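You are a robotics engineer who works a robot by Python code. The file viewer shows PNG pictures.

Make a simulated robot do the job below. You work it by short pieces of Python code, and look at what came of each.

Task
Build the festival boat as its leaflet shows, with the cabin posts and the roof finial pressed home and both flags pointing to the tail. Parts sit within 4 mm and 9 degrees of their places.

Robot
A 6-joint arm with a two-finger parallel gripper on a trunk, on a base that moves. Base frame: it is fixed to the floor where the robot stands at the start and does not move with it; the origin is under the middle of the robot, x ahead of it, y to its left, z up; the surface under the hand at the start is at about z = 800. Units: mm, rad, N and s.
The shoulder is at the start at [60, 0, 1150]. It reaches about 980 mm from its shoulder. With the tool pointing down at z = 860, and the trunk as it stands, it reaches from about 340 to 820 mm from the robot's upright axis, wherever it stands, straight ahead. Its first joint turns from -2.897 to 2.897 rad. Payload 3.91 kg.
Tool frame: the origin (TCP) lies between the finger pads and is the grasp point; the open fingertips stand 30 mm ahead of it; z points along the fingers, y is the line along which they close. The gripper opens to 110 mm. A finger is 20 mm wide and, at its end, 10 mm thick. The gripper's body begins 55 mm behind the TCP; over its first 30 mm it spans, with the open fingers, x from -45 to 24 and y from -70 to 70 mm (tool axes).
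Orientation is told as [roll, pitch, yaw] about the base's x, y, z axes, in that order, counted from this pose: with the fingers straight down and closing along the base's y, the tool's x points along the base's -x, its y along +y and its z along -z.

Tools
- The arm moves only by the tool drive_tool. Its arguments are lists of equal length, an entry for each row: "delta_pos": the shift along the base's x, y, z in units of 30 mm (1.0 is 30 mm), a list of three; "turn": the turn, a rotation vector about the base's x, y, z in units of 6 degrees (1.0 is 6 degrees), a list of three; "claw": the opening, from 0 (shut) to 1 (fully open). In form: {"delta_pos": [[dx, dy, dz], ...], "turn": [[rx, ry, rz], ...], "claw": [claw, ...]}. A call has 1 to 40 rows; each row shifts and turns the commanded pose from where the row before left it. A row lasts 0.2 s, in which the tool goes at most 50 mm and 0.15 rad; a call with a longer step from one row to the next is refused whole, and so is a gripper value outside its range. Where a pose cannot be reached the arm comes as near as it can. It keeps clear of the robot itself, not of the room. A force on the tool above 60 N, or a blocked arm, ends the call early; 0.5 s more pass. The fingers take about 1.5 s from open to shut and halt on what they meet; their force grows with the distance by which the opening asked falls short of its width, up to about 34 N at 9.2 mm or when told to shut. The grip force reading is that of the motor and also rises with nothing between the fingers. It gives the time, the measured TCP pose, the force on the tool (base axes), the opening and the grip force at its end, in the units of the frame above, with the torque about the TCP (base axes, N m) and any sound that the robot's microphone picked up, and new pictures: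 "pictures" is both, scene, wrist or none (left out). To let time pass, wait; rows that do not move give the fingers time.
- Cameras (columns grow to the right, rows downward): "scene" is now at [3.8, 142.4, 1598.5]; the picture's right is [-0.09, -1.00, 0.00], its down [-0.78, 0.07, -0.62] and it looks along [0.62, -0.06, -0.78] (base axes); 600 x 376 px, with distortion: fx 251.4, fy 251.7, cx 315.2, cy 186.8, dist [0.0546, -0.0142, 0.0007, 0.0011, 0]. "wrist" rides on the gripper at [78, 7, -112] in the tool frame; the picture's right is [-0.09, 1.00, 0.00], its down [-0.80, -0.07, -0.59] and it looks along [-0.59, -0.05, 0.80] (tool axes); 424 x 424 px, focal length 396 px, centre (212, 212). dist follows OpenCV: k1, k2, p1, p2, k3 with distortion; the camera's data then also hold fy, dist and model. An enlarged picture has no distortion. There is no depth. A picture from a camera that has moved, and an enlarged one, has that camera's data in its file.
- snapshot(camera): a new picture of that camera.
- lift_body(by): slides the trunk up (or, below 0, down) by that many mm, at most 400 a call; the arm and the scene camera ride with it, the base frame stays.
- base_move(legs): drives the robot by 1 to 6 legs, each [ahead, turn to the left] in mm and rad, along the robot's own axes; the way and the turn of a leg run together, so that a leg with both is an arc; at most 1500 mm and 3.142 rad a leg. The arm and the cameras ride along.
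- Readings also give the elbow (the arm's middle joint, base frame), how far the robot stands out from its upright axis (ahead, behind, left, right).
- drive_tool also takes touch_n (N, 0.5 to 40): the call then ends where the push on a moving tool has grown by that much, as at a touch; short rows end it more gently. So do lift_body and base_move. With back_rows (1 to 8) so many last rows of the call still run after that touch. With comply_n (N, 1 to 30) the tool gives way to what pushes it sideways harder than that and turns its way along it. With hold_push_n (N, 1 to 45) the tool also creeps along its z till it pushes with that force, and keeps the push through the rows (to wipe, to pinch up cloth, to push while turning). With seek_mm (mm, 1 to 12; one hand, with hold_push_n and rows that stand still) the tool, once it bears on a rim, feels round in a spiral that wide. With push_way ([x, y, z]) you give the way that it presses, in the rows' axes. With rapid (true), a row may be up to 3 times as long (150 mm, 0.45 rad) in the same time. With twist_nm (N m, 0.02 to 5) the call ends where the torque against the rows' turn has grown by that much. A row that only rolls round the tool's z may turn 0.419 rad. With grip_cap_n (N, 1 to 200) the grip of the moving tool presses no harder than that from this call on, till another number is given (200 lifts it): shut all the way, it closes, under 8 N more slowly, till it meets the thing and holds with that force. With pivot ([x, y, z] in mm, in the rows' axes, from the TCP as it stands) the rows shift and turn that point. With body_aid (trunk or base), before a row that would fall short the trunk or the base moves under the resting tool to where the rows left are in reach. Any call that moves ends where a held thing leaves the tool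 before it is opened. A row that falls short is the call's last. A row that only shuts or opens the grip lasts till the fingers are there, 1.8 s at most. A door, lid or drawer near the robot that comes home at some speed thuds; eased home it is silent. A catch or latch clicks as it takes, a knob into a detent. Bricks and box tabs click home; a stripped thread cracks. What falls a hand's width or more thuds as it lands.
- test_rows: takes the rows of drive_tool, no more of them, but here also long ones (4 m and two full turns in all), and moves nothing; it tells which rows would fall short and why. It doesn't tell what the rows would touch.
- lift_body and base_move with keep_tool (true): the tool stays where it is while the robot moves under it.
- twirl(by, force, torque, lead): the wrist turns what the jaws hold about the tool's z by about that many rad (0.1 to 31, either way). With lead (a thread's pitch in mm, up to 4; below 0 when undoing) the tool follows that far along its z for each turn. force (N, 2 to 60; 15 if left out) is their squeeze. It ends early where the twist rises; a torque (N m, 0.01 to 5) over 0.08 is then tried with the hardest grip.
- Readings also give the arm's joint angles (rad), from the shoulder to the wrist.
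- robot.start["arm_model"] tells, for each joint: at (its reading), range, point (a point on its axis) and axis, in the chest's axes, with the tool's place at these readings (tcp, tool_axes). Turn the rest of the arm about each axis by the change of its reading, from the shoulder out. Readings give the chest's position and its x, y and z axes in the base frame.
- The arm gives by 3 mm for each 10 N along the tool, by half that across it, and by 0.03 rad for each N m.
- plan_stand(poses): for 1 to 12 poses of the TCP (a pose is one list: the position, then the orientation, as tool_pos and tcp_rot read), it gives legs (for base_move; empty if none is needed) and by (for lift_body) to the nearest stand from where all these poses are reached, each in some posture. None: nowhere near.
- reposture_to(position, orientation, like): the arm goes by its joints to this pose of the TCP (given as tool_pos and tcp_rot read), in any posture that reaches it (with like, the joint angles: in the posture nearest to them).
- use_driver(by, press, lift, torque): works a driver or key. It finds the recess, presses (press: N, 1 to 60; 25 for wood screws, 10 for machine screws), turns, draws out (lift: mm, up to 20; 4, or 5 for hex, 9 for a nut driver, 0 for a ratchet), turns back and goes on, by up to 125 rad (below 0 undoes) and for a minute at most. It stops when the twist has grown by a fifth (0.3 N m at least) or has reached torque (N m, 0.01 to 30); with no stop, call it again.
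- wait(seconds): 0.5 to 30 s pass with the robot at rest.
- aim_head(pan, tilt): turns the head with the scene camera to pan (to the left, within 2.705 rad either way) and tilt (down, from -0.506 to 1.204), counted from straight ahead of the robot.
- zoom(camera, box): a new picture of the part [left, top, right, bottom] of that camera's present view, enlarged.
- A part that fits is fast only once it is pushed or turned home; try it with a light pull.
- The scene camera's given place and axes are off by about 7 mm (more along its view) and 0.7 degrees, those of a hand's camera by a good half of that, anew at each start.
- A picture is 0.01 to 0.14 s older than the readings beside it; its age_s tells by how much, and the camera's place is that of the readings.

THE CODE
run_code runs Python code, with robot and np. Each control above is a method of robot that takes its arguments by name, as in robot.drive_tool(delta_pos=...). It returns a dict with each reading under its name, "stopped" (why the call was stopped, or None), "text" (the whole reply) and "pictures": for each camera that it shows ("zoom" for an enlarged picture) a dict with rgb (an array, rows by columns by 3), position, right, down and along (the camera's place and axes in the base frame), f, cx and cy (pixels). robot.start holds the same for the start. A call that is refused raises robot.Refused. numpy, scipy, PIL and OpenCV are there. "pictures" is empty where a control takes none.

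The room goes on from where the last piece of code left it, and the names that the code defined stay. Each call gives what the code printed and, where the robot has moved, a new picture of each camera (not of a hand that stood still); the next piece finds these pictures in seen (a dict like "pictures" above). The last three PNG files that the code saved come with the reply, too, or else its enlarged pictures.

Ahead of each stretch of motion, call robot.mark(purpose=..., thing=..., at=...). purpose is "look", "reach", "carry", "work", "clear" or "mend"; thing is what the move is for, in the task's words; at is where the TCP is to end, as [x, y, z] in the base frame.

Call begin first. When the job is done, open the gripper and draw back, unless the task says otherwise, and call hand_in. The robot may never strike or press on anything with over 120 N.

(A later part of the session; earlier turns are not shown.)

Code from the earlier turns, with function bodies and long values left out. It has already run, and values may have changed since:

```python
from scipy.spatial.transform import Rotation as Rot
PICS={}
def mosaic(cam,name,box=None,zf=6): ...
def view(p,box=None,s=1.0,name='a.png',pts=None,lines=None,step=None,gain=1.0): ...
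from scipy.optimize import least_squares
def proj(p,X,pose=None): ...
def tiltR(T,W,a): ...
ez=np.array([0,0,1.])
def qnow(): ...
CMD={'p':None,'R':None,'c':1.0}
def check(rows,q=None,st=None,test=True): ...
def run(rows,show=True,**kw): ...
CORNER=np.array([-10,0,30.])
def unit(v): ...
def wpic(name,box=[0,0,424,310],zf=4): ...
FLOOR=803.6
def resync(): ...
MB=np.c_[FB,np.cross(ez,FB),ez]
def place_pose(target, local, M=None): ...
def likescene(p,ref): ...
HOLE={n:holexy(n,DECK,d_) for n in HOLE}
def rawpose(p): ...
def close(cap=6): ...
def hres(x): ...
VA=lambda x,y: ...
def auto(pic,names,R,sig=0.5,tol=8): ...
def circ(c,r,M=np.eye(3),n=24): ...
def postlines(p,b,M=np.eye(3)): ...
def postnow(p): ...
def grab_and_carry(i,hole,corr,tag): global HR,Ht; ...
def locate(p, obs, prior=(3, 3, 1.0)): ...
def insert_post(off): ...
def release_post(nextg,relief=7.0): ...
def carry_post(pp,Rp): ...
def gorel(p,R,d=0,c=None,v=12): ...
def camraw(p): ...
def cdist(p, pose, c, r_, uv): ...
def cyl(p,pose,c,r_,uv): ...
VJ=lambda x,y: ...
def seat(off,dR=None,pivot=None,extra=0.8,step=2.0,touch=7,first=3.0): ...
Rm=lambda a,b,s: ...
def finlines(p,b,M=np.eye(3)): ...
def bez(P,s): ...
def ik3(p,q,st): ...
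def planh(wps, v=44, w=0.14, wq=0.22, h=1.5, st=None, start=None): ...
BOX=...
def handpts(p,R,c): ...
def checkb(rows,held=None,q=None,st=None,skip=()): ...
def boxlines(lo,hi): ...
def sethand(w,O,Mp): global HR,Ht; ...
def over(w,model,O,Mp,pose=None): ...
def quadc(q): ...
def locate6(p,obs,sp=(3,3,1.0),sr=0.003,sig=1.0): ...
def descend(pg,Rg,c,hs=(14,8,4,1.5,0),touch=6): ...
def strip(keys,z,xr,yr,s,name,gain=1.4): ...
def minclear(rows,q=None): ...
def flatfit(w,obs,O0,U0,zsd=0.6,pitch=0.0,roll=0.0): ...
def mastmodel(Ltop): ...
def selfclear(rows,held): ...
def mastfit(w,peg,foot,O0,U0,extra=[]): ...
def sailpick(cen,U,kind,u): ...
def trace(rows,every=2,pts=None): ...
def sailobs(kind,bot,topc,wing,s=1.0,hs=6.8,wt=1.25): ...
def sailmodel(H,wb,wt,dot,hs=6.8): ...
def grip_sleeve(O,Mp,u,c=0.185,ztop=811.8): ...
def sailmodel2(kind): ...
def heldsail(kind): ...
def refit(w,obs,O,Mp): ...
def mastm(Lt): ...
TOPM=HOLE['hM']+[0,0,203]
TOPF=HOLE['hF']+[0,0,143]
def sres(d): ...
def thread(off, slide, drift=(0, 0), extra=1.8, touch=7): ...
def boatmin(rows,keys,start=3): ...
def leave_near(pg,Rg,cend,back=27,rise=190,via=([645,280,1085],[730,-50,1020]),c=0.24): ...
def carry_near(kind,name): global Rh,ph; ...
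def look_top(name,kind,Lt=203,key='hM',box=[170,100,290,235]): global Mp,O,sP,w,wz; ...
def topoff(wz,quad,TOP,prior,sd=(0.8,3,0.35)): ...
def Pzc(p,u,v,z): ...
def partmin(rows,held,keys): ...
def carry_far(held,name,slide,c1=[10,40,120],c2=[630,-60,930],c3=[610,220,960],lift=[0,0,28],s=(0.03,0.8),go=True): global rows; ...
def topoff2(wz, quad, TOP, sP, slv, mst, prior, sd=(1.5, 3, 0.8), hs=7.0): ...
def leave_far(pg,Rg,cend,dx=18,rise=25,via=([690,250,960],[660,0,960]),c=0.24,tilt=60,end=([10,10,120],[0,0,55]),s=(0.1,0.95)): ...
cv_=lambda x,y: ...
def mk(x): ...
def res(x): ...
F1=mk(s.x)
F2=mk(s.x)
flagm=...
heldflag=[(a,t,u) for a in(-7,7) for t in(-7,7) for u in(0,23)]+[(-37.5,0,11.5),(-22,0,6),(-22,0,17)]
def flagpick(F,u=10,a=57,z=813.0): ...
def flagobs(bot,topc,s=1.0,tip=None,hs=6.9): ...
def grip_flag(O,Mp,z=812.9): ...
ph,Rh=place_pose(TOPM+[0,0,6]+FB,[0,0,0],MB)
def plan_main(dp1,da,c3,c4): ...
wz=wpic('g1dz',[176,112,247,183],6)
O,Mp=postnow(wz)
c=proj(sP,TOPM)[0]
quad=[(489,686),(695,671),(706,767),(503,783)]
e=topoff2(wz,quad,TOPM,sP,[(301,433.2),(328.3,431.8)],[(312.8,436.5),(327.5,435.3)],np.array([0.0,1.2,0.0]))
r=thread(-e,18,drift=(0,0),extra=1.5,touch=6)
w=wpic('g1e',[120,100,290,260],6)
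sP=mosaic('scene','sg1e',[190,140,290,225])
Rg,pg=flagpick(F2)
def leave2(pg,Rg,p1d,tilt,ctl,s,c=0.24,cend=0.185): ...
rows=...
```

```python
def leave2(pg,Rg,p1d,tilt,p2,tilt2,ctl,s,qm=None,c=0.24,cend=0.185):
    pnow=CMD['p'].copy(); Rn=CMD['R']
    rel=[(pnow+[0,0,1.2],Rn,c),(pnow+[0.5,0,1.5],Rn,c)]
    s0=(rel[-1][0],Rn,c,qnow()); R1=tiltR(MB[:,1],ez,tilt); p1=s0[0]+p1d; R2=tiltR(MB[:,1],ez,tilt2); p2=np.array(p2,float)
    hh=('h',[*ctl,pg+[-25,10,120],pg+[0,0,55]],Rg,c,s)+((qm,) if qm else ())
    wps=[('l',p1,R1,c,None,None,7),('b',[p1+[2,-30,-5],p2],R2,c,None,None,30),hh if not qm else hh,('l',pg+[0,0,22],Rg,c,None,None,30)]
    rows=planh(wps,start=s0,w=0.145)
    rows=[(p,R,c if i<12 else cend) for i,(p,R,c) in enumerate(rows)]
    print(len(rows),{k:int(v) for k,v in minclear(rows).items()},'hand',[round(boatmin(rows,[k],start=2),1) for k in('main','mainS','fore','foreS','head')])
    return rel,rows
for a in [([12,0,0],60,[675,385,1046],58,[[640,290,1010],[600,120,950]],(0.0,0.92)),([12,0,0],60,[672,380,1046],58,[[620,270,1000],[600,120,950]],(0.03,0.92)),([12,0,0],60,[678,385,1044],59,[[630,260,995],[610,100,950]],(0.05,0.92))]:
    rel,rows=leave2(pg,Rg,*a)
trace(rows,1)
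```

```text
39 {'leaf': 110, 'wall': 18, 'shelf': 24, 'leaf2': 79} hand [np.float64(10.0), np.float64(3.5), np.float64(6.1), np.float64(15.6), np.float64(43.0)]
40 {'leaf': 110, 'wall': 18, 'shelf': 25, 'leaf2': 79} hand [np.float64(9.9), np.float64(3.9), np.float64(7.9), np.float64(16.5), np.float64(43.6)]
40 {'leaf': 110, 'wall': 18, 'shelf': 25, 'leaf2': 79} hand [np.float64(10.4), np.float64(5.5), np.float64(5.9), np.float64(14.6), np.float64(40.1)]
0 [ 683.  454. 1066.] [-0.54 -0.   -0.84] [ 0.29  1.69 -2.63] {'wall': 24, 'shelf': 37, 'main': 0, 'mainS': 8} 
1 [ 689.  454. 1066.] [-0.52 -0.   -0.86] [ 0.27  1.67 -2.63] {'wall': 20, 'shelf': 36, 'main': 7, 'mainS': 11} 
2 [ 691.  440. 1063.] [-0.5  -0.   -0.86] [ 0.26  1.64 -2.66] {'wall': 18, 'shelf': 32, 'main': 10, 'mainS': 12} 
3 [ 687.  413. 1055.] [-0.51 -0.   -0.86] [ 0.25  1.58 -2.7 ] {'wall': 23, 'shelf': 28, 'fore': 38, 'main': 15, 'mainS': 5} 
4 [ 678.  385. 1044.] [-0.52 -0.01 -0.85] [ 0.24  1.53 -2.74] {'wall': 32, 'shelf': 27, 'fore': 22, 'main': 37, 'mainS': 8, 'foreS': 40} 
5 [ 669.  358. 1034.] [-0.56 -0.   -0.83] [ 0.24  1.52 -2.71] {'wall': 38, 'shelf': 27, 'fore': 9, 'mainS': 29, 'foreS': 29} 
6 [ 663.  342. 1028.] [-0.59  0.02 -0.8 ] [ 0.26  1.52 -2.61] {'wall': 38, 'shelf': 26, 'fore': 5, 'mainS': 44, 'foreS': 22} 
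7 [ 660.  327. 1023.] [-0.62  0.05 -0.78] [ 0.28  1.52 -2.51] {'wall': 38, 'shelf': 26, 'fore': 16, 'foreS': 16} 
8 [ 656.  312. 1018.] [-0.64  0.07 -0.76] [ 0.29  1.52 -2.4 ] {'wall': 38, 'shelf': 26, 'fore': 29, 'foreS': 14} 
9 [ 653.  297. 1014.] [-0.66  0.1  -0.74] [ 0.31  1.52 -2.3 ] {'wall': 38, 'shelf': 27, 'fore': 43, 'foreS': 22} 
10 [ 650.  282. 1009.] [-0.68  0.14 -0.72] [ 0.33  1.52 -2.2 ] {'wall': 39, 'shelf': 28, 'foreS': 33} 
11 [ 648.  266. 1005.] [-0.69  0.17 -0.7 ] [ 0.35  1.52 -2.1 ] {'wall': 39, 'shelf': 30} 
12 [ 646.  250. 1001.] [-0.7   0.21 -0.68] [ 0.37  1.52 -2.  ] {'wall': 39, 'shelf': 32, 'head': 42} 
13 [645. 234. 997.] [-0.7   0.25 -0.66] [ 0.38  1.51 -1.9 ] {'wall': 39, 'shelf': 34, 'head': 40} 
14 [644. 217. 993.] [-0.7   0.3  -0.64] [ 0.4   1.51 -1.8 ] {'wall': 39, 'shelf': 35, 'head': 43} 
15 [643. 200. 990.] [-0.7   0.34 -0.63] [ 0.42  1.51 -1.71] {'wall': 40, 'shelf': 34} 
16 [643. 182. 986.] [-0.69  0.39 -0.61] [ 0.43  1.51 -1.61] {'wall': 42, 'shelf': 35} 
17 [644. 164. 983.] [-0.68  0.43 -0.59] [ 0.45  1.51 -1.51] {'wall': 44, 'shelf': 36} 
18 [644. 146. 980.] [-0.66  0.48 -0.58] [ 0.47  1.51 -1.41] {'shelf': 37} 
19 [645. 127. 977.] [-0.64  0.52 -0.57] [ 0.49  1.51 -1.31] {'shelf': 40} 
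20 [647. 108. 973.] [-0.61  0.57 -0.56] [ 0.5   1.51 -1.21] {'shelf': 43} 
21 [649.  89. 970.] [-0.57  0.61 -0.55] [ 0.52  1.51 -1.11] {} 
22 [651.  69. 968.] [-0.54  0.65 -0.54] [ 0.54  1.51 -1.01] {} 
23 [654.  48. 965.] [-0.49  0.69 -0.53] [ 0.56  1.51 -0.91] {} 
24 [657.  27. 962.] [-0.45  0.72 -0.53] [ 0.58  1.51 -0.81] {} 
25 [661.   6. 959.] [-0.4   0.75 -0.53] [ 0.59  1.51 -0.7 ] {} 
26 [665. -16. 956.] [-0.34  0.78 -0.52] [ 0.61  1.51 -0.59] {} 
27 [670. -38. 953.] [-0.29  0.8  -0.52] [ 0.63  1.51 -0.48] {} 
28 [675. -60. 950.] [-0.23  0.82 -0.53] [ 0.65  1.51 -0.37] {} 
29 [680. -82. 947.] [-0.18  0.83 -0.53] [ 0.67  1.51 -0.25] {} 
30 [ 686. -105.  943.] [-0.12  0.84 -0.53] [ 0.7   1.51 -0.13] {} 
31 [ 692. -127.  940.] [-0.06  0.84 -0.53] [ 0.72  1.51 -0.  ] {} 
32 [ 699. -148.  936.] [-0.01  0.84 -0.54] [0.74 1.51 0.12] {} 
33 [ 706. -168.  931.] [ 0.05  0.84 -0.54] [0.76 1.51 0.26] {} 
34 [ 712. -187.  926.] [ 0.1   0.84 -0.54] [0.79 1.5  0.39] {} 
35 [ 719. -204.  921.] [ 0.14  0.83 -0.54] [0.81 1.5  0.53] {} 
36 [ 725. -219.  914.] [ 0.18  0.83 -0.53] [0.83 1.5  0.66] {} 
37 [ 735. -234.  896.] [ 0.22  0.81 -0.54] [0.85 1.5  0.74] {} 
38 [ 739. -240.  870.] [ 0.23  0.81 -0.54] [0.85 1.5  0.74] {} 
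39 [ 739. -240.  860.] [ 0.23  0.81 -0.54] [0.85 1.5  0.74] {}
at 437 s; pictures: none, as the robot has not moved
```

```python
for a in [([12,0,0],61,[692,345,1026],62,[[650,260,1005],[590,110,950]],(0.0,0.92)),([12,0,0],61,[692,342,1024],62,[[640,250,1000],[590,110,950]],(0.02,0.92))]:
    rel,rows=leave2(pg,Rg,*a)
trace(rows,1); qg=check(rows); checkb(rows+[(pg,Rg,0.185)]); print(minclear([(pg,Rg,0.185)],qg))
```

```text
41 {'leaf': 110, 'wall': 19, 'shelf': 21, 'leaf2': 79} hand [np.float64(12.2), np.float64(12.3), np.float64(15.1), np.float64(18.2), np.float64(40.2)]
41 {'leaf': 110, 'wall': 19, 'shelf': 21, 'leaf2': 79} hand [np.float64(12.2), np.float64(12.3), np.float64(15.8), np.float64(16.7), np.float64(39.1)]
0 [ 683.  454. 1066.] [-0.53 -0.   -0.84] [ 0.29  1.68 -2.63] {'wall': 25, 'shelf': 37, 'main': 1, 'mainS': 8} 
1 [ 689.  453. 1066.] [-0.5  -0.   -0.86] [ 0.27  1.66 -2.64] {'wall': 21, 'shelf': 35, 'main': 7, 'mainS': 11} 
2 [ 693.  439. 1062.] [-0.48 -0.   -0.88] [ 0.25  1.61 -2.66] {'wall': 19, 'shelf': 30, 'main': 12, 'mainS': 13} 
3 [ 693.  411. 1053.] [-0.48 -0.   -0.88] [ 0.23  1.55 -2.7 ] {'wall': 19, 'shelf': 26, 'fore': 39, 'main': 21, 'mainS': 12} 
4 [ 693.  383. 1042.] [-0.47 -0.   -0.88] [ 0.21  1.49 -2.75] {'wall': 20, 'shelf': 25, 'fore': 27, 'mainS': 18, 'foreS': 44} 
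5 [ 692.  356. 1030.] [-0.47 -0.   -0.88] [ 0.2   1.44 -2.79] {'wall': 22, 'shelf': 23, 'fore': 17, 'mainS': 40, 'foreS': 33} 
6 [ 687.  333. 1022.] [-0.49  0.   -0.87] [ 0.2   1.42 -2.76] {'wall': 27, 'shelf': 23, 'fore': 15, 'foreS': 23} 
7 [ 680.  320. 1018.] [-0.52  0.02 -0.85] [ 0.22  1.42 -2.66] {'wall': 34, 'shelf': 22, 'fore': 23, 'foreS': 17} 
8 [ 675.  308. 1015.] [-0.55  0.05 -0.84] [ 0.24  1.42 -2.55] {'wall': 38, 'shelf': 22, 'fore': 33, 'foreS': 16} 
9 [ 670.  296. 1012.] [-0.57  0.07 -0.82] [ 0.26  1.43 -2.44] {'wall': 39, 'shelf': 22, 'fore': 44, 'foreS': 21} 
10 [ 665.  283. 1008.] [-0.59  0.1  -0.8 ] [ 0.28  1.43 -2.33] {'wall': 41, 'shelf': 22, 'foreS': 31} 
11 [ 661.  270. 1005.] [-0.61  0.13 -0.78] [ 0.3   1.43 -2.23] {'wall': 42, 'shelf': 23, 'foreS': 43} 
12 [ 657.  257. 1002.] [-0.63  0.16 -0.76] [ 0.32  1.43 -2.12] {'wall': 43, 'shelf': 24, 'head': 42} 
13 [653. 243. 998.] [-0.64  0.2  -0.74] [ 0.33  1.44 -2.02] {'wall': 44, 'shelf': 26, 'head': 39} 
14 [650. 228. 995.] [-0.65  0.23 -0.72] [ 0.35  1.44 -1.92] {'wall': 44, 'shelf': 27, 'head': 39} 
15 [648. 213. 992.] [-0.66  0.27 -0.7 ] [ 0.37  1.44 -1.82] {'shelf': 30, 'head': 43} 
16 [646. 197. 989.] [-0.66  0.31 -0.68] [ 0.39  1.44 -1.72] {'shelf': 32} 
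17 [645. 181. 986.] [-0.66  0.36 -0.67] [ 0.41  1.45 -1.62] {'shelf': 34} 
18 [644. 165. 983.] [-0.65  0.4  -0.65] [ 0.43  1.45 -1.52] {'shelf': 35} 
19 [643. 148. 980.] [-0.63  0.45 -0.63] [ 0.45  1.45 -1.42] {'shelf': 36} 
20 [643. 130. 977.] [-0.62  0.49 -0.62] [ 0.46  1.45 -1.32] {'shelf': 37} 
21 [644. 112. 974.] [-0.59  0.53 -0.6 ] [ 0.48  1.46 -1.22] {'shelf': 40} 
22 [645.  93. 971.] [-0.57  0.58 -0.59] [ 0.5   1.46 -1.12] {'shelf': 43} 
23 [647.  74. 969.] [-0.53  0.62 -0.58] [ 0.52  1.46 -1.02] {} 
24 [649.  54. 966.] [-0.49  0.66 -0.57] [ 0.54  1.46 -0.92] {} 
25 [652.  34. 963.] [-0.45  0.69 -0.56] [ 0.56  1.47 -0.82] {} 
26 [655.  13. 960.] [-0.4   0.73 -0.55] [ 0.58  1.47 -0.71] {} 
27 [659.  -8. 957.] [-0.35  0.76 -0.55] [ 0.6   1.47 -0.6 ] {} 
28 [663. -30. 954.] [-0.3   0.78 -0.55] [ 0.62  1.47 -0.49] {} 
29 [669. -52. 951.] [-0.25  0.8  -0.54] [ 0.64  1.48 -0.38] {} 
30 [674. -75. 948.] [-0.19  0.82 -0.54] [ 0.66  1.48 -0.26] {} 
31 [680. -98. 944.] [-0.13  0.83 -0.54] [ 0.68  1.48 -0.14] {} 
32 [ 687. -120.  941.] [-0.07  0.84 -0.54] [ 0.71  1.48 -0.02] {} 
33 [ 694. -142.  937.] [-0.02  0.84 -0.54] [0.73 1.49 0.11] {} 
34 [ 702. -164.  932.] [ 0.04  0.84 -0.54] [0.76 1.49 0.24] {} 
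35 [ 709. -184.  927.] [ 0.09  0.84 -0.54] [0.78 1.49 0.38] {} 
36 [ 717. -202.  921.] [ 0.14  0.83 -0.54] [0.81 1.5  0.52] {} 
37 [ 724. -218.  915.] [ 0.18  0.83 -0.53] [0.83 1.5  0.66] {} 
38 [ 734. -234.  897.] [ 0.22  0.81 -0.54] [0.85 1.5  0.73] {} 
39 [ 739. -240.  870.] [ 0.23  0.81 -0.54] [0.85 1.5  0.74] {} 
40 [ 739. -240.  860.] [ 0.23  0.81 -0.54] [0.85 1.5  0.74] {} 
rows 41 end q [0.76 1.47 0.81 0.85 1.5  0.74] lim 0.22 dq 0.14 err 0.0 minbend 1.42 {'wall': 19, 'shelf': 21, 'leaf2': 79}
  near: {'head': (39, 13), 'table': (10, 41), 'main': (1, 0), 'fore': (15, 6), 'mainS': (8, 0), 'foreS': (16, 8)}
{'leaf': np.float64(98.53049218254705), 'wall': np.float64(85.90544446788203), 'shelf': np.float64(226.35029381848722), 'leaf2': np.float64(73.99208334877025)}
at 437 s; pictures: none, as the robot has not moved
```

```python
rel,rows=leave2(pg,Rg,[11.5,0,0],61,[691.5,342,1020],62,[[640,250,995],[590,110,950]],(0.02,0.92))
robot.mark(purpose='clear',thing='flag on the main mast',at=[float(x) for x in rows[2][0]])
r=run(rel+rows[:3],show=False); print(r['stopped'])
if not r['stopped']:
    robot.mark(purpose='reach',thing='flag for the fore mast',at=[float(x) for x in pg])
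    r=run(rows[3:])
    w=wpic('g2a',[130,110,290,270],6)
    view(w,None,1.1,'a.png',lines=over(w,flagm,*F2),gain=1.3)
    sP=mosaic('scene','sg2a',[170,130,290,235]); likescene(sP,PICS['sD']); view(sP,None,1.4,'c.png',gain=1.3)
```

```text
41 {'leaf': 110, 'wall': 19, 'shelf': 23, 'leaf2': 79} hand [np.float64(11.8), np.float64(11.8), np.float64(14.7), np.float64(13.3), np.float64(35.5)]
None
t=446.3 stop: None | p [ 737.9 -238.1  857.4] rpy [-0.005, 0.995, -1.842] F [-0.1, 0.5, -0.8] M [0.02, 0.0, 0.02] open 20.8 gf 0.1
    joints allow a turn about the tool's z of: [2.269, -3.665]
   err p [-0.96  1.57 -2.33] rot mrad [0.89 2.58 7.41] q [0.76 1.48 0.81 0.84 1.5  0.74]
at 446 s; pictures: scene, wrist, a.png, c.png
```

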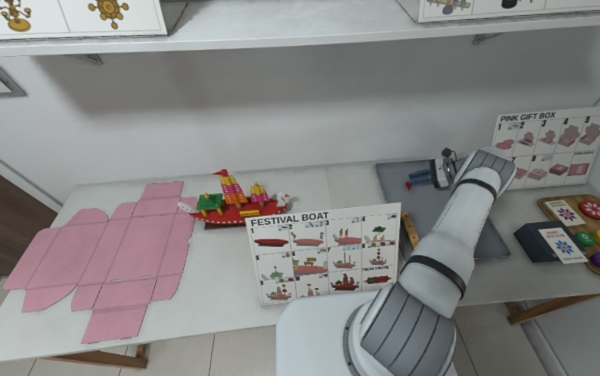

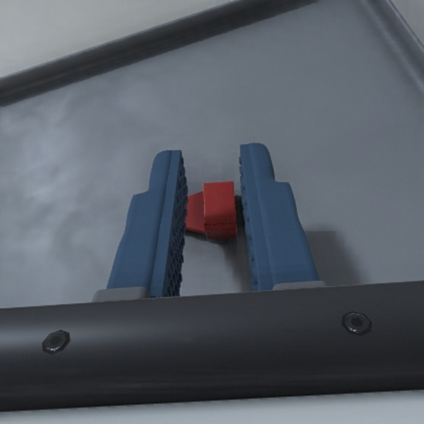

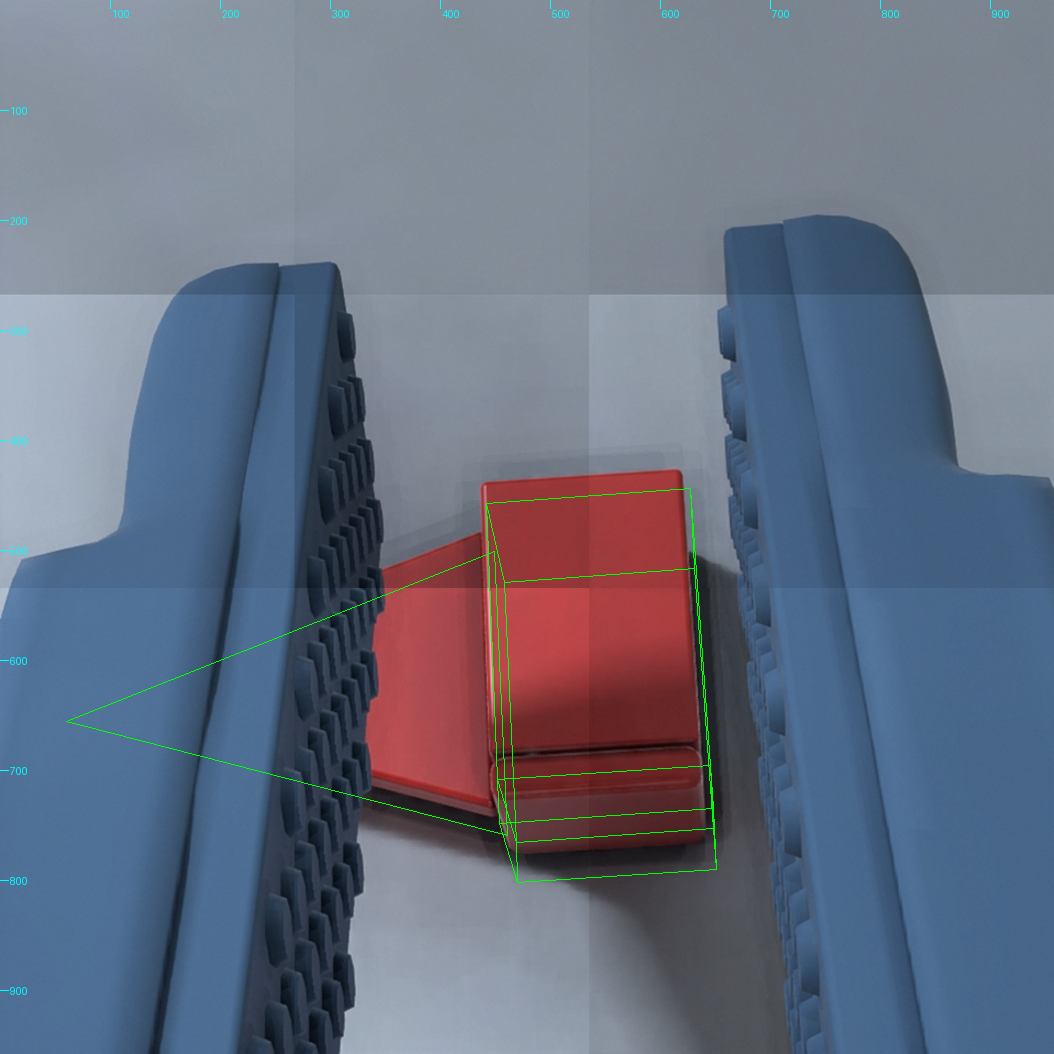

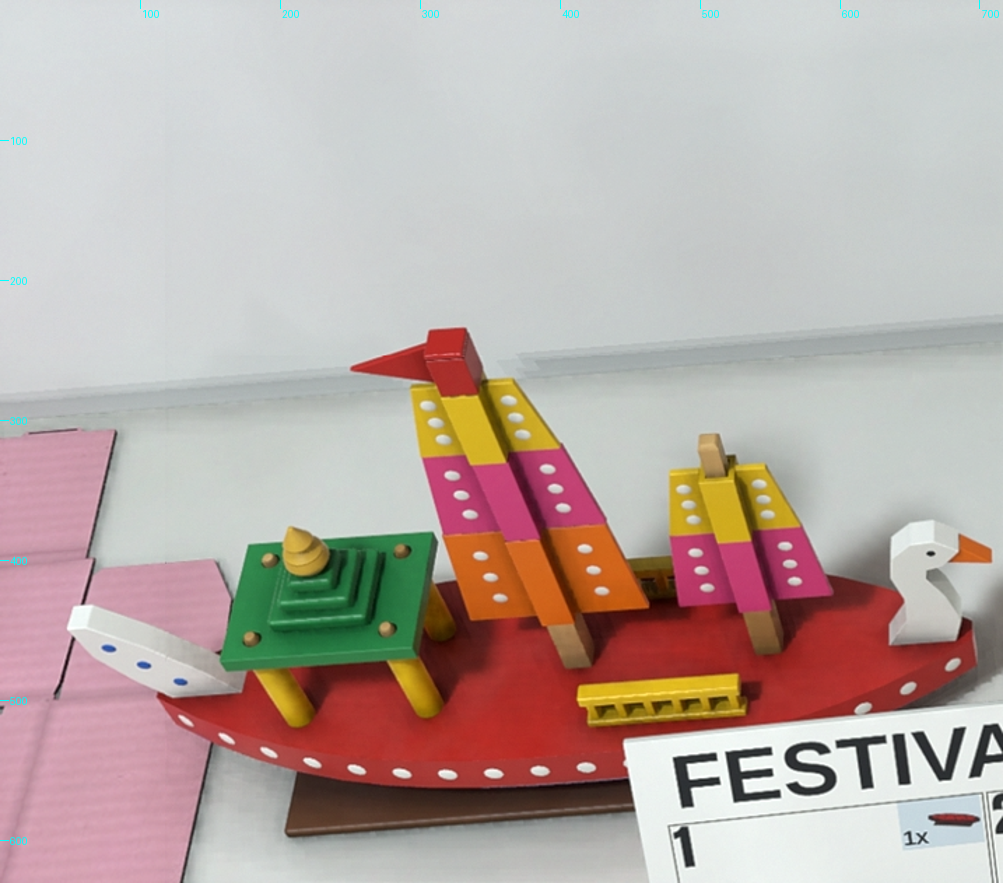

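```python
view(w,[400,400,680,800],3,'a.png',gain=1.5,step=20)
for ww,ob,F in ((PICS['g1a'],flagobs([(439,523),(638,508)],[(451,794),(657,779)],1.1),F1),(w,flagobs([(481,484),(682,470)],[(491,757),(699,744)],1.1),F2)):
    O,Mp=flatfit(ww,ob,F[0],F[1][:,2],zsd=10); print(O)
for k in ('ya','yc','m3a'): print(k,PICS[k]['tool'][0].round(1))
# the flag seen from the earlier wrist picture and from this one: height by triangulation
def tri(obsl,O0,U0):
    a0=np.arctan2(U0[1],U0[0])
    def res(x):
        U=np.array([np.cos(a0+x[3]/100),np.sin(a0+x[3]/100),0]); M=np.c_[np.cross(ez,U),ez,U]
        return np.concatenate([(proj(ww,O0+x[:3]+M@np.array(X,float),rawpose(ww))[0]-uv) for ww,ob in obsl for X,uv in ob])
    s=least_squares(res,np.zeros(4)); print(s.x,s.fun.round(1))
ob2=flagobs([(111,264),(121,103)],[(384,297),(391,134)],1.2)
tri([(w,ob),(PICS['f2pre'],ob2)],F2[0],F2[1][:,2]); print(PICS['f2pre']['tool'][0])
```

```text
flatfit [-0.08  0.34  0.06 -0.17] res px [ 0.8 -0.4 -0.8 -0.4  0.3  0.3 -0.2  0.5]
[ 514.91 -347.54  810.66]
flatfit [ 0.08  1.82 -0.6  -0.66] res px [ 0.5 -0.4 -0.6 -0.1  0.   0.2  0.1  0.2]
[ 747.   -209.25  810.  ]
ya [ 715.  -152.6  859.2]
yc [ 716.9 -152.1  838.2]
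m3a [ 588.5 -397.5  859.9]
[-0.29  0.83  1.55 -0.36] [-3.   0.6 -1.7  0.2 -2.6  4.7 -0.   4.  -5.8 -1.5 -3.2 -5.5  0.1  0.1 -0.2 -4.7]
[ 714.96 -152.61  859.16]
at 446 s; pictures: a.png
```

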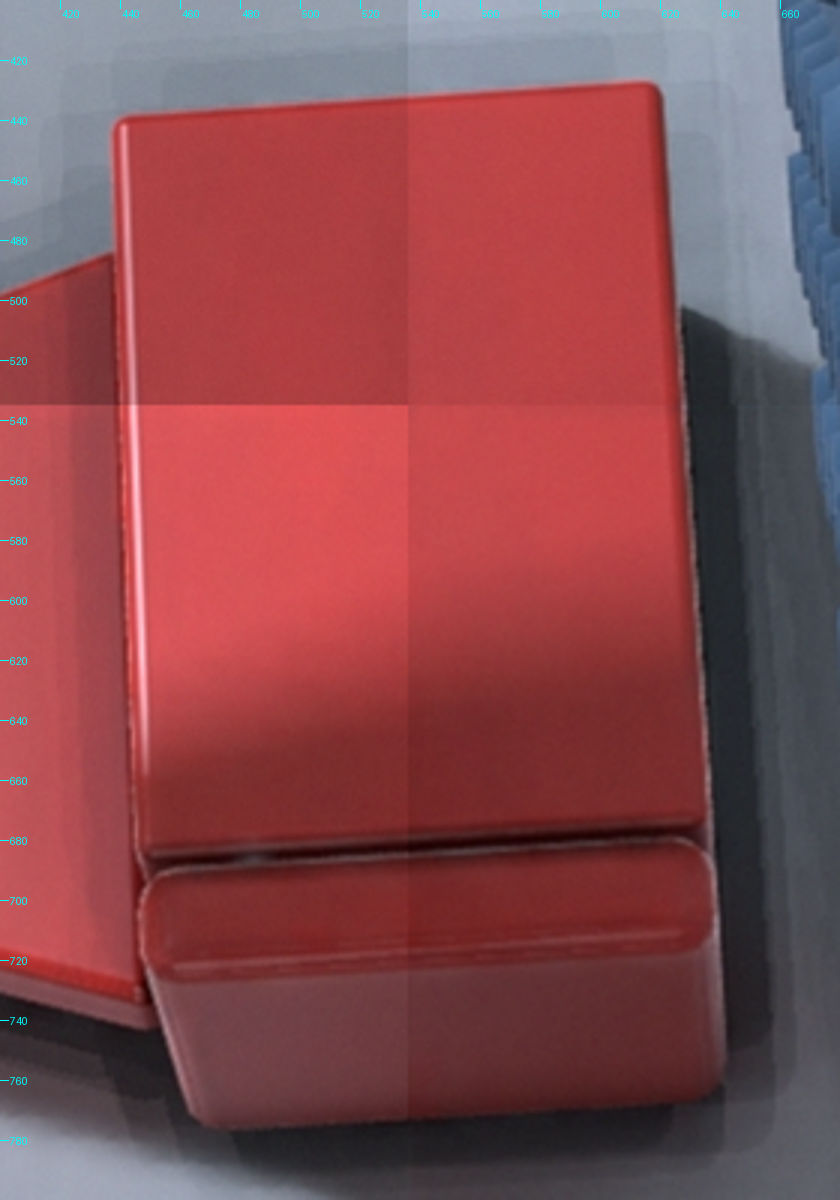

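```python
O,Mp=flatfit(w,ob,F2[0]-[0,0,0.15],F2[1][:,2],zsd=0.1)
r=grip_flag(O,Mp,z=812.7)
w=wpic('g2c',[120,110,290,270],6)
view(w,[0,250,750,750],1.6,'a.png',lines=over(w,flagm,O,Mp),gain=1.4)
```

```text
flatfit [ 0.05  1.64 -0.   -0.66] res px [ 0.3 -0.7 -0.4 -0.4 -0.2  0.5  0.3  0.5]
t=447.9 stop: None | p [ 739.2 -239.5  837.8] rpy [-0.003, 0.995, -1.859] F [-0.3, 0.4, -1.9] M [0.02, 0.01, -0.02] open 20.8 gf 0.1
    joints allow a turn about the tool's z of: [2.269, -3.665]
   err p [-0.12 -0.56 -1.03] rot mrad [2.08 3.61 2.59] q [0.76 1.52 0.78 0.85 1.49 0.74]
   off [ 0.46 -1.55  1.24]
corner in part frame [ 0.95  3.49 11.37]
at 448 s; pictures: scene, wrist, a.png
```

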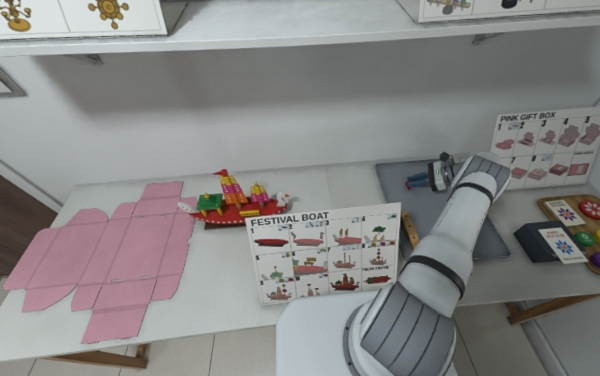

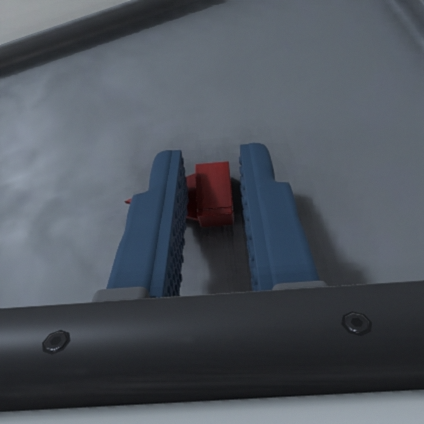

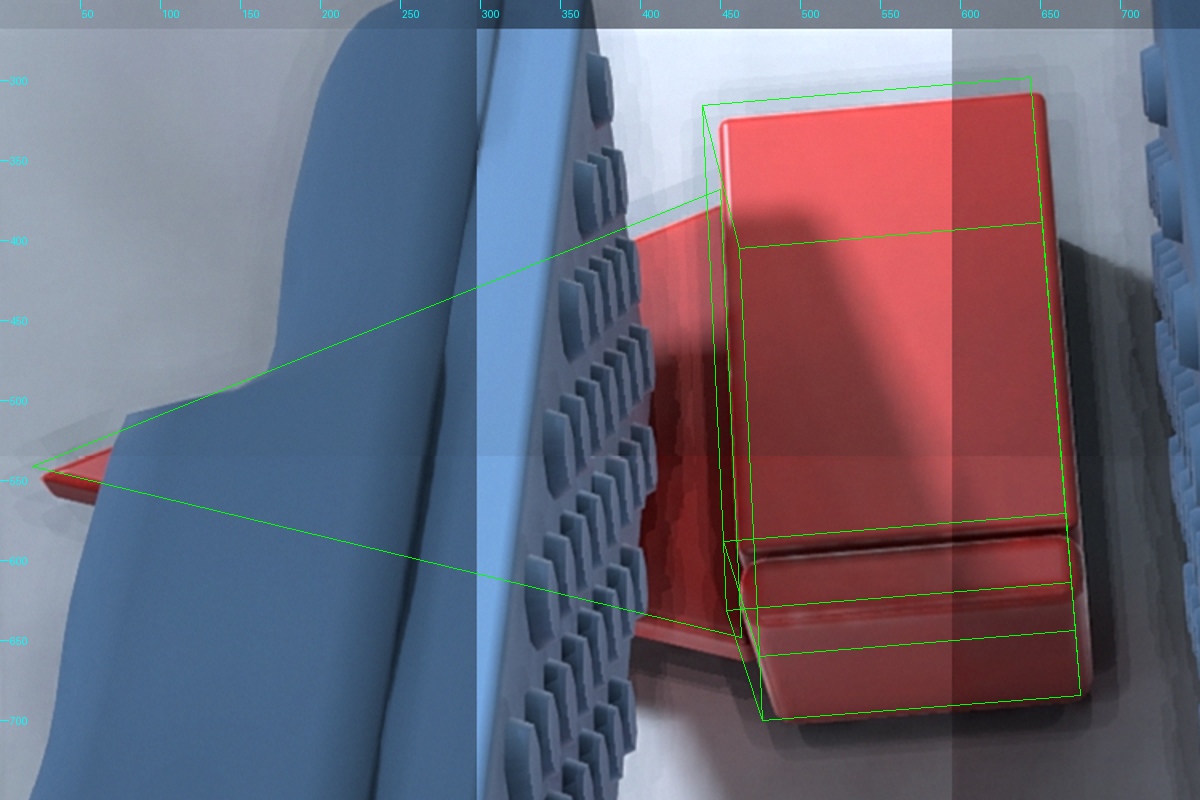

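```python
CMD['p']=CMD['p']+[0,0,-0.9]
r=close(6)
w=wpic('g2c',[120,110,290,270],6)
view(w,[0,250,750,750],1.6,'a.png',lines=over(w,flagm,O,Mp),gain=1.4)
pt,Rt=w['tool']; print(Mp.T@(pt+Rt@CORNER-O))
```

```text
t=449.8 stop: None | p [ 739.2 -239.6  838.2] rpy [-0.004, 0.999, -1.86] F [-0.2, 0.1, 0.8] M [0.01, 0.01, -0.02] open 12.7 gf 30.4
    mean force: [0.08, 0.07, 1.72] / joints allow a turn about the tool's z of: [2.269, -3.665]
   err p [-0.12 -0.66  0.27] rot mrad [6.07 2.98 2.44] q [0.76 1.52 0.77 0.85 1.49 0.74]
[ 0.83  3.51 11.15]
at 450 s; pictures: scene, wrist, a.png
```

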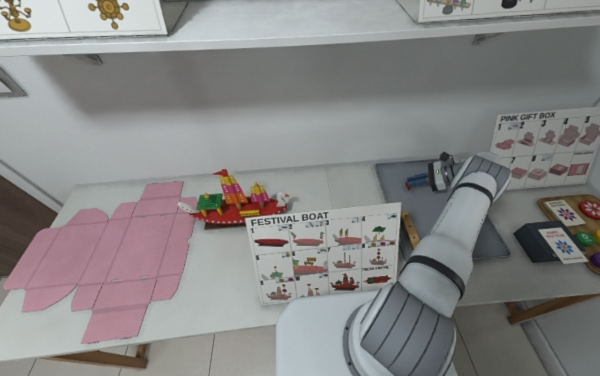

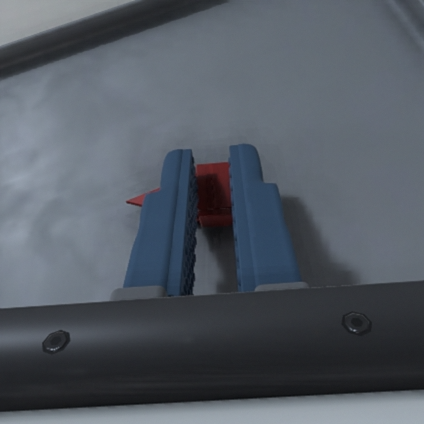

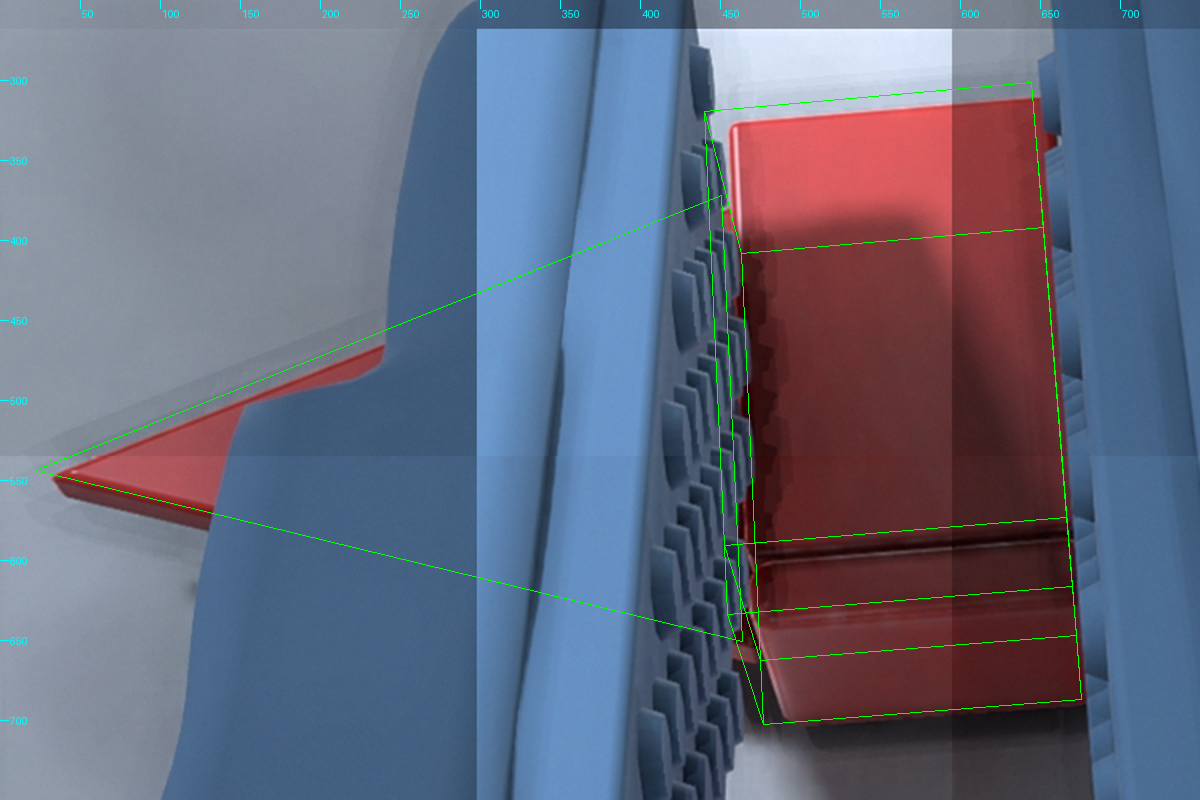

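```python
cv2_=lambda x,y:(x/1.6,250+y/1.6)
obs=flagobs([cv2_(730,122),None],[cv2_(752,558),None],1.0,tip=cv2_(52,477))
O,Mp=flatfit(w,obs,[O[0],O[1],FLOOR+6.8],unit(Mp[:,2]),zsd=0.03); sethand(w,O,Mp)
view(w,[0,250,750,750],1.6,'a.png',lines=over(w,flagm,O,Mp),gain=1.4)
FB=np.array([0.2,-1.3,0.6])
ph,Rh=place_pose(TOPF+[0,0,6.5]+FB,[0,0,0],MB); resync(); print(ph)
carry_far(heldflag,'flag for the fore mast',18,c1=[-30,30,120],c2=[620,-20,940],c3=[600,220,965],lift=[0,0,26],s=(0.03,0.92),go=False); trace(rows,2,pts=[(0,0,0)])
```

```text
flatfit [ 0.75 -0.86  0.   -0.57] res px [ 0.  -0.3 -2.4 -0.4  2.6  0.8]
Ht [-7.27  0.08 40.77]
[[ 0.    0.84 -0.54]
 [ 1.   -0.   -0.  ]
 [-0.   -0.54 -0.84]]
[ 680.59  371.89 1029.99]
rows 37 end q [-0.43  1.    1.15  0.24  1.53 -2.77] lim 0.20 dq 0.14 err 0.0 minbend 1.48 {'wall': 28, 'shelf': 21, 'leaf2': 76}
  test: every row is in reach
  near: {'table': (18, 0), 'fore': (11, 36), 'mainS': (32, 36), 'foreS': (27, 36), 'part-head': (34, 24), 'part-table': (6, 0), 'part-main': (39, 36), 'part-fore': (4, 36), 'part-mainS': (7, 36), 'part-foreS': (24, 36)}
{'leaf': np.float64(104.02848439241944), 'wall': np.float64(28.367473971343543), 'shelf': np.float64(21.26768052817181), 'leaf2': np.float64(76.66848699222811)} 4.752668066077702 32.98918035381629
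0 [ 739. -240.  846.] [ 0.24  0.81 -0.54] [0.86 1.49 0.74] {} [array([ 748., -210.,  818.])]
2 [ 730. -227.  886.] [ 0.2   0.82 -0.54] [0.84 1.49 0.65] {} [array([ 737., -197.,  858.])]
4 [ 713. -197.  909.] [ 0.11  0.83 -0.55] [0.79 1.49 0.36] {} [array([ 719., -168.,  881.])]
6 [ 696. -158.  924.] [ 0.01  0.84 -0.54] [0.74 1.49 0.08] {} [array([ 700., -127.,  897.])]
8 [ 680. -113.  935.] [-0.11  0.84 -0.53] [ 0.69  1.49 -0.18] {} [array([680., -82., 908.])]
10 [666. -67. 943.] [-0.22  0.82 -0.53] [ 0.65  1.49 -0.42] {} [array([663., -34., 918.])]
12 [654. -20. 951.] [-0.34  0.78 -0.52] [ 0.61  1.49 -0.65] {} [array([647.,  12., 926.])]
14 [645.  24. 958.] [-0.45  0.72 -0.53] [ 0.57  1.49 -0.87] {} [array([634.,  56., 934.])]
16 [639.  67. 965.] [-0.54  0.65 -0.54] [ 0.53  1.49 -1.07] {} [array([623.,  97., 942.])]
18 [635. 107. 972.] [-0.61  0.56 -0.56] [ 0.5   1.49 -1.28] {'shelf': 43} [array([615., 135., 950.])]
20 [633. 144. 980.] [-0.66  0.47 -0.58] [ 0.46  1.49 -1.47] {'shelf': 38} [array([609., 170., 957.])]
22 [633. 179. 988.] [-0.69  0.38 -0.62] [ 0.42  1.49 -1.67] {'shelf': 35} [array([606., 201., 965.])]
24 [635. 212. 997.] [-0.7   0.29 -0.65] [ 0.39  1.49 -1.87] {'shelf': 32} [array([606., 230., 973.])]
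26 [ 638.  242. 1006.] [-0.69  0.21 -0.69] [ 0.35  1.49 -2.08] {'shelf': 26} [array([608., 256., 982.])]
28 [ 644.  269. 1015.] [-0.67  0.13 -0.73] [ 0.31  1.49 -2.29] {'shelf': 23} [array([613., 279., 989.])]
30 [ 650.  293. 1023.] [-0.63  0.07 -0.77] [ 0.27  1.49 -2.5 ] {'shelf': 21, 'foreS': 43} [array([619., 298., 996.])]
32 [ 658.  314. 1031.] [-0.59  0.02 -0.81] [ 0.23  1.49 -2.73] {'shelf': 22, 'fore': 44, 'foreS': 32} [array([ 628.,  315., 1002.])]
34 [ 675.  354. 1035.] [-0.54 -0.   -0.84] [ 0.23  1.5  -2.79] {'wall': 34, 'shelf': 25, 'fore': 14, 'foreS': 31} [array([ 646.,  354., 1005.])]
36 [ 681.  372. 1030.] [-0.54 -0.   -0.84] [ 0.24  1.53 -2.77] {'wall': 28, 'shelf': 30, 'fore': 11, 'main': 43, 'mainS': 32, 'foreS': 27} [array([ 652.,  372., 1000.])]
at 450 s; pictures: scene, wrist, a.png
```

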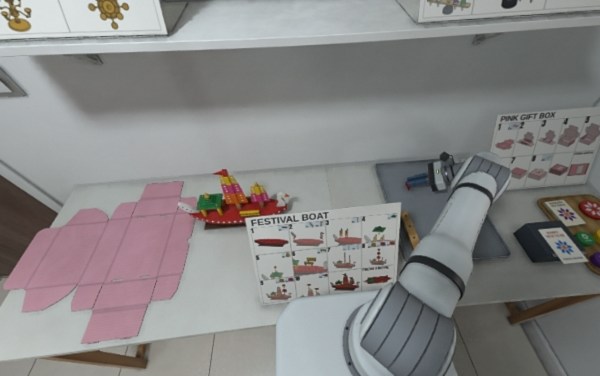

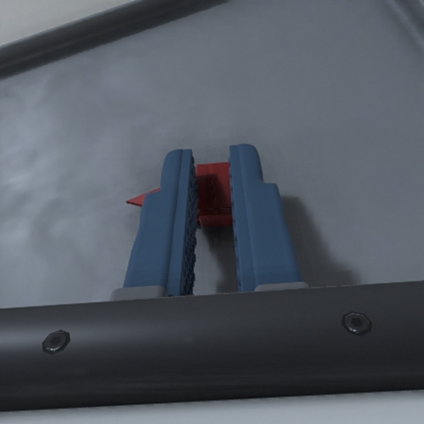

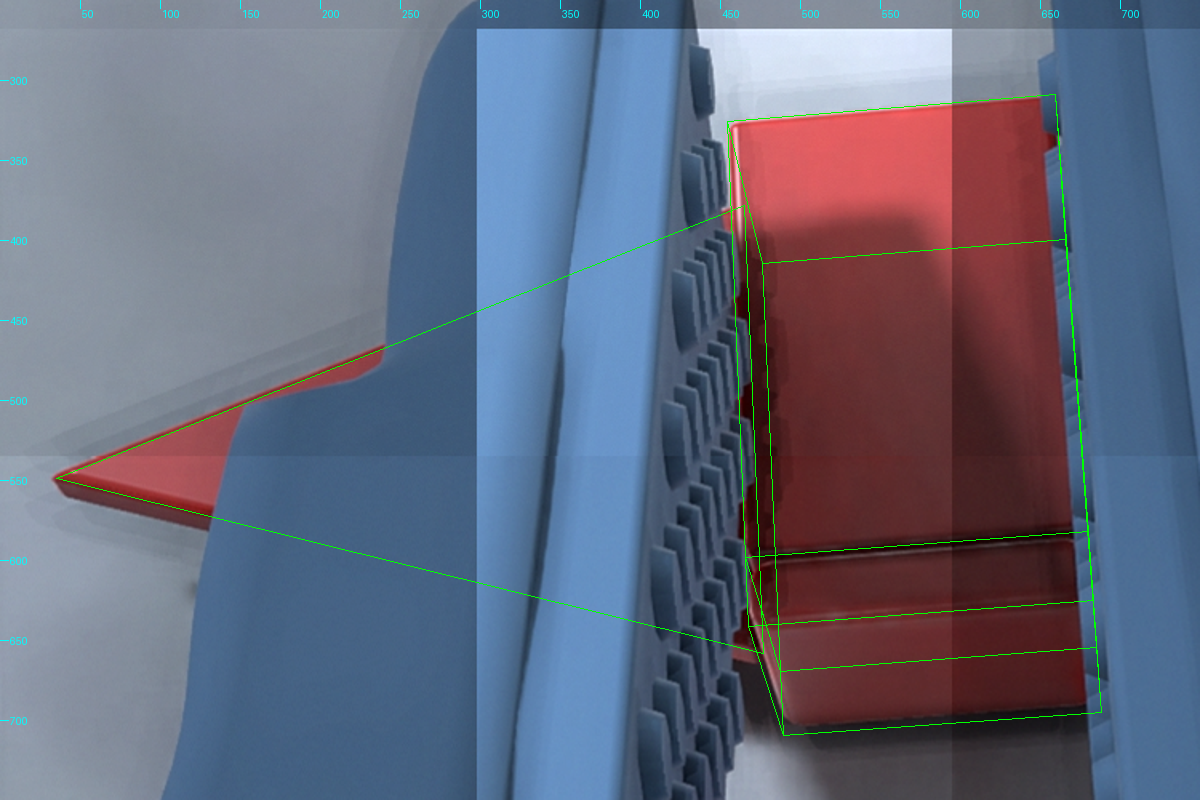

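```python
r=carry_far(heldflag,'flag for the fore mast',18,c1=[-30,30,120],c2=[620,-20,940],c3=[600,220,965],lift=[0,0,26],s=(0.03,0.92))
w=wpic('g2d',[120,100,290,260],6); wz=wpic('g2dz',[176,112,247,183],6); sP=mosaic('scene','sg2d',[170,100,290,235]); likescene(sP,PICS['sD'])
O,Mp=postnow(wz); print(O,Rot.from_matrix(Mp@MB.T).as_rotvec()*1000)
view(w,None,0.9,'a.png',lines=over(w,flagm,*postnow(w))+over(w,mastm(143),HOLE['hF'],MB),gain=1.3)
view(wz,None,2.6,'b.png',gain=1.5,lines=over(wz,mastm(143)[-1:],HOLE['hF'],MB))
c=proj(sP,TOPF)[0]; view(sP,[c[0]-90,c[1]-70,c[0]+50,c[1]+30],10,'c.png',gain=1.3,pts=proj(sP,TOPF+MB@[-4,-4,-1.5]),step=10)
```

```text
rows 37 end q [-0.43  1.    1.15  0.24  1.53 -2.77] lim 0.20 dq 0.14 err 0.0 minbend 1.48 {'wall': 28, 'shelf': 21, 'leaf2': 76}
  test: every row is in reach
  near: {'table': (18, 0), 'fore': (11, 36), 'mainS': (32, 36), 'foreS': (27, 36), 'part-head': (34, 24), 'part-table': (6, 0), 'part-main': (39, 36), 'part-fore': (4, 36), 'part-mainS': (7, 36), 'part-foreS': (24, 36)}
{'leaf': np.float64(104.02848439241944), 'wall': np.float64(28.367473971343543), 'shelf': np.float64(21.26768052817181), 'leaf2': np.float64(76.66848699222811)} 4.752668066077702 32.98918035381629
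t=457.7 stop: None | p [ 679.3  372.7 1030.2] rpy [-0.001, -0.576, -3.131] F [0.9, 0.1, -1.2] M [0.0, 0.01, -0.06] open 12.7 gf 30.8
    joints allow a turn about the tool's z of: [5.76, -0.175]
   err p [-1.29  0.81  0.21] rot mrad [-0.01  2.27  2.88] q [-0.44  1.    1.15  0.24  1.53 -2.77]
[651.34 372.77 999.53] [0.61 2.19 2.43]
at 458 s; pictures: scene, wrist, a.png, b.png, c.png
```

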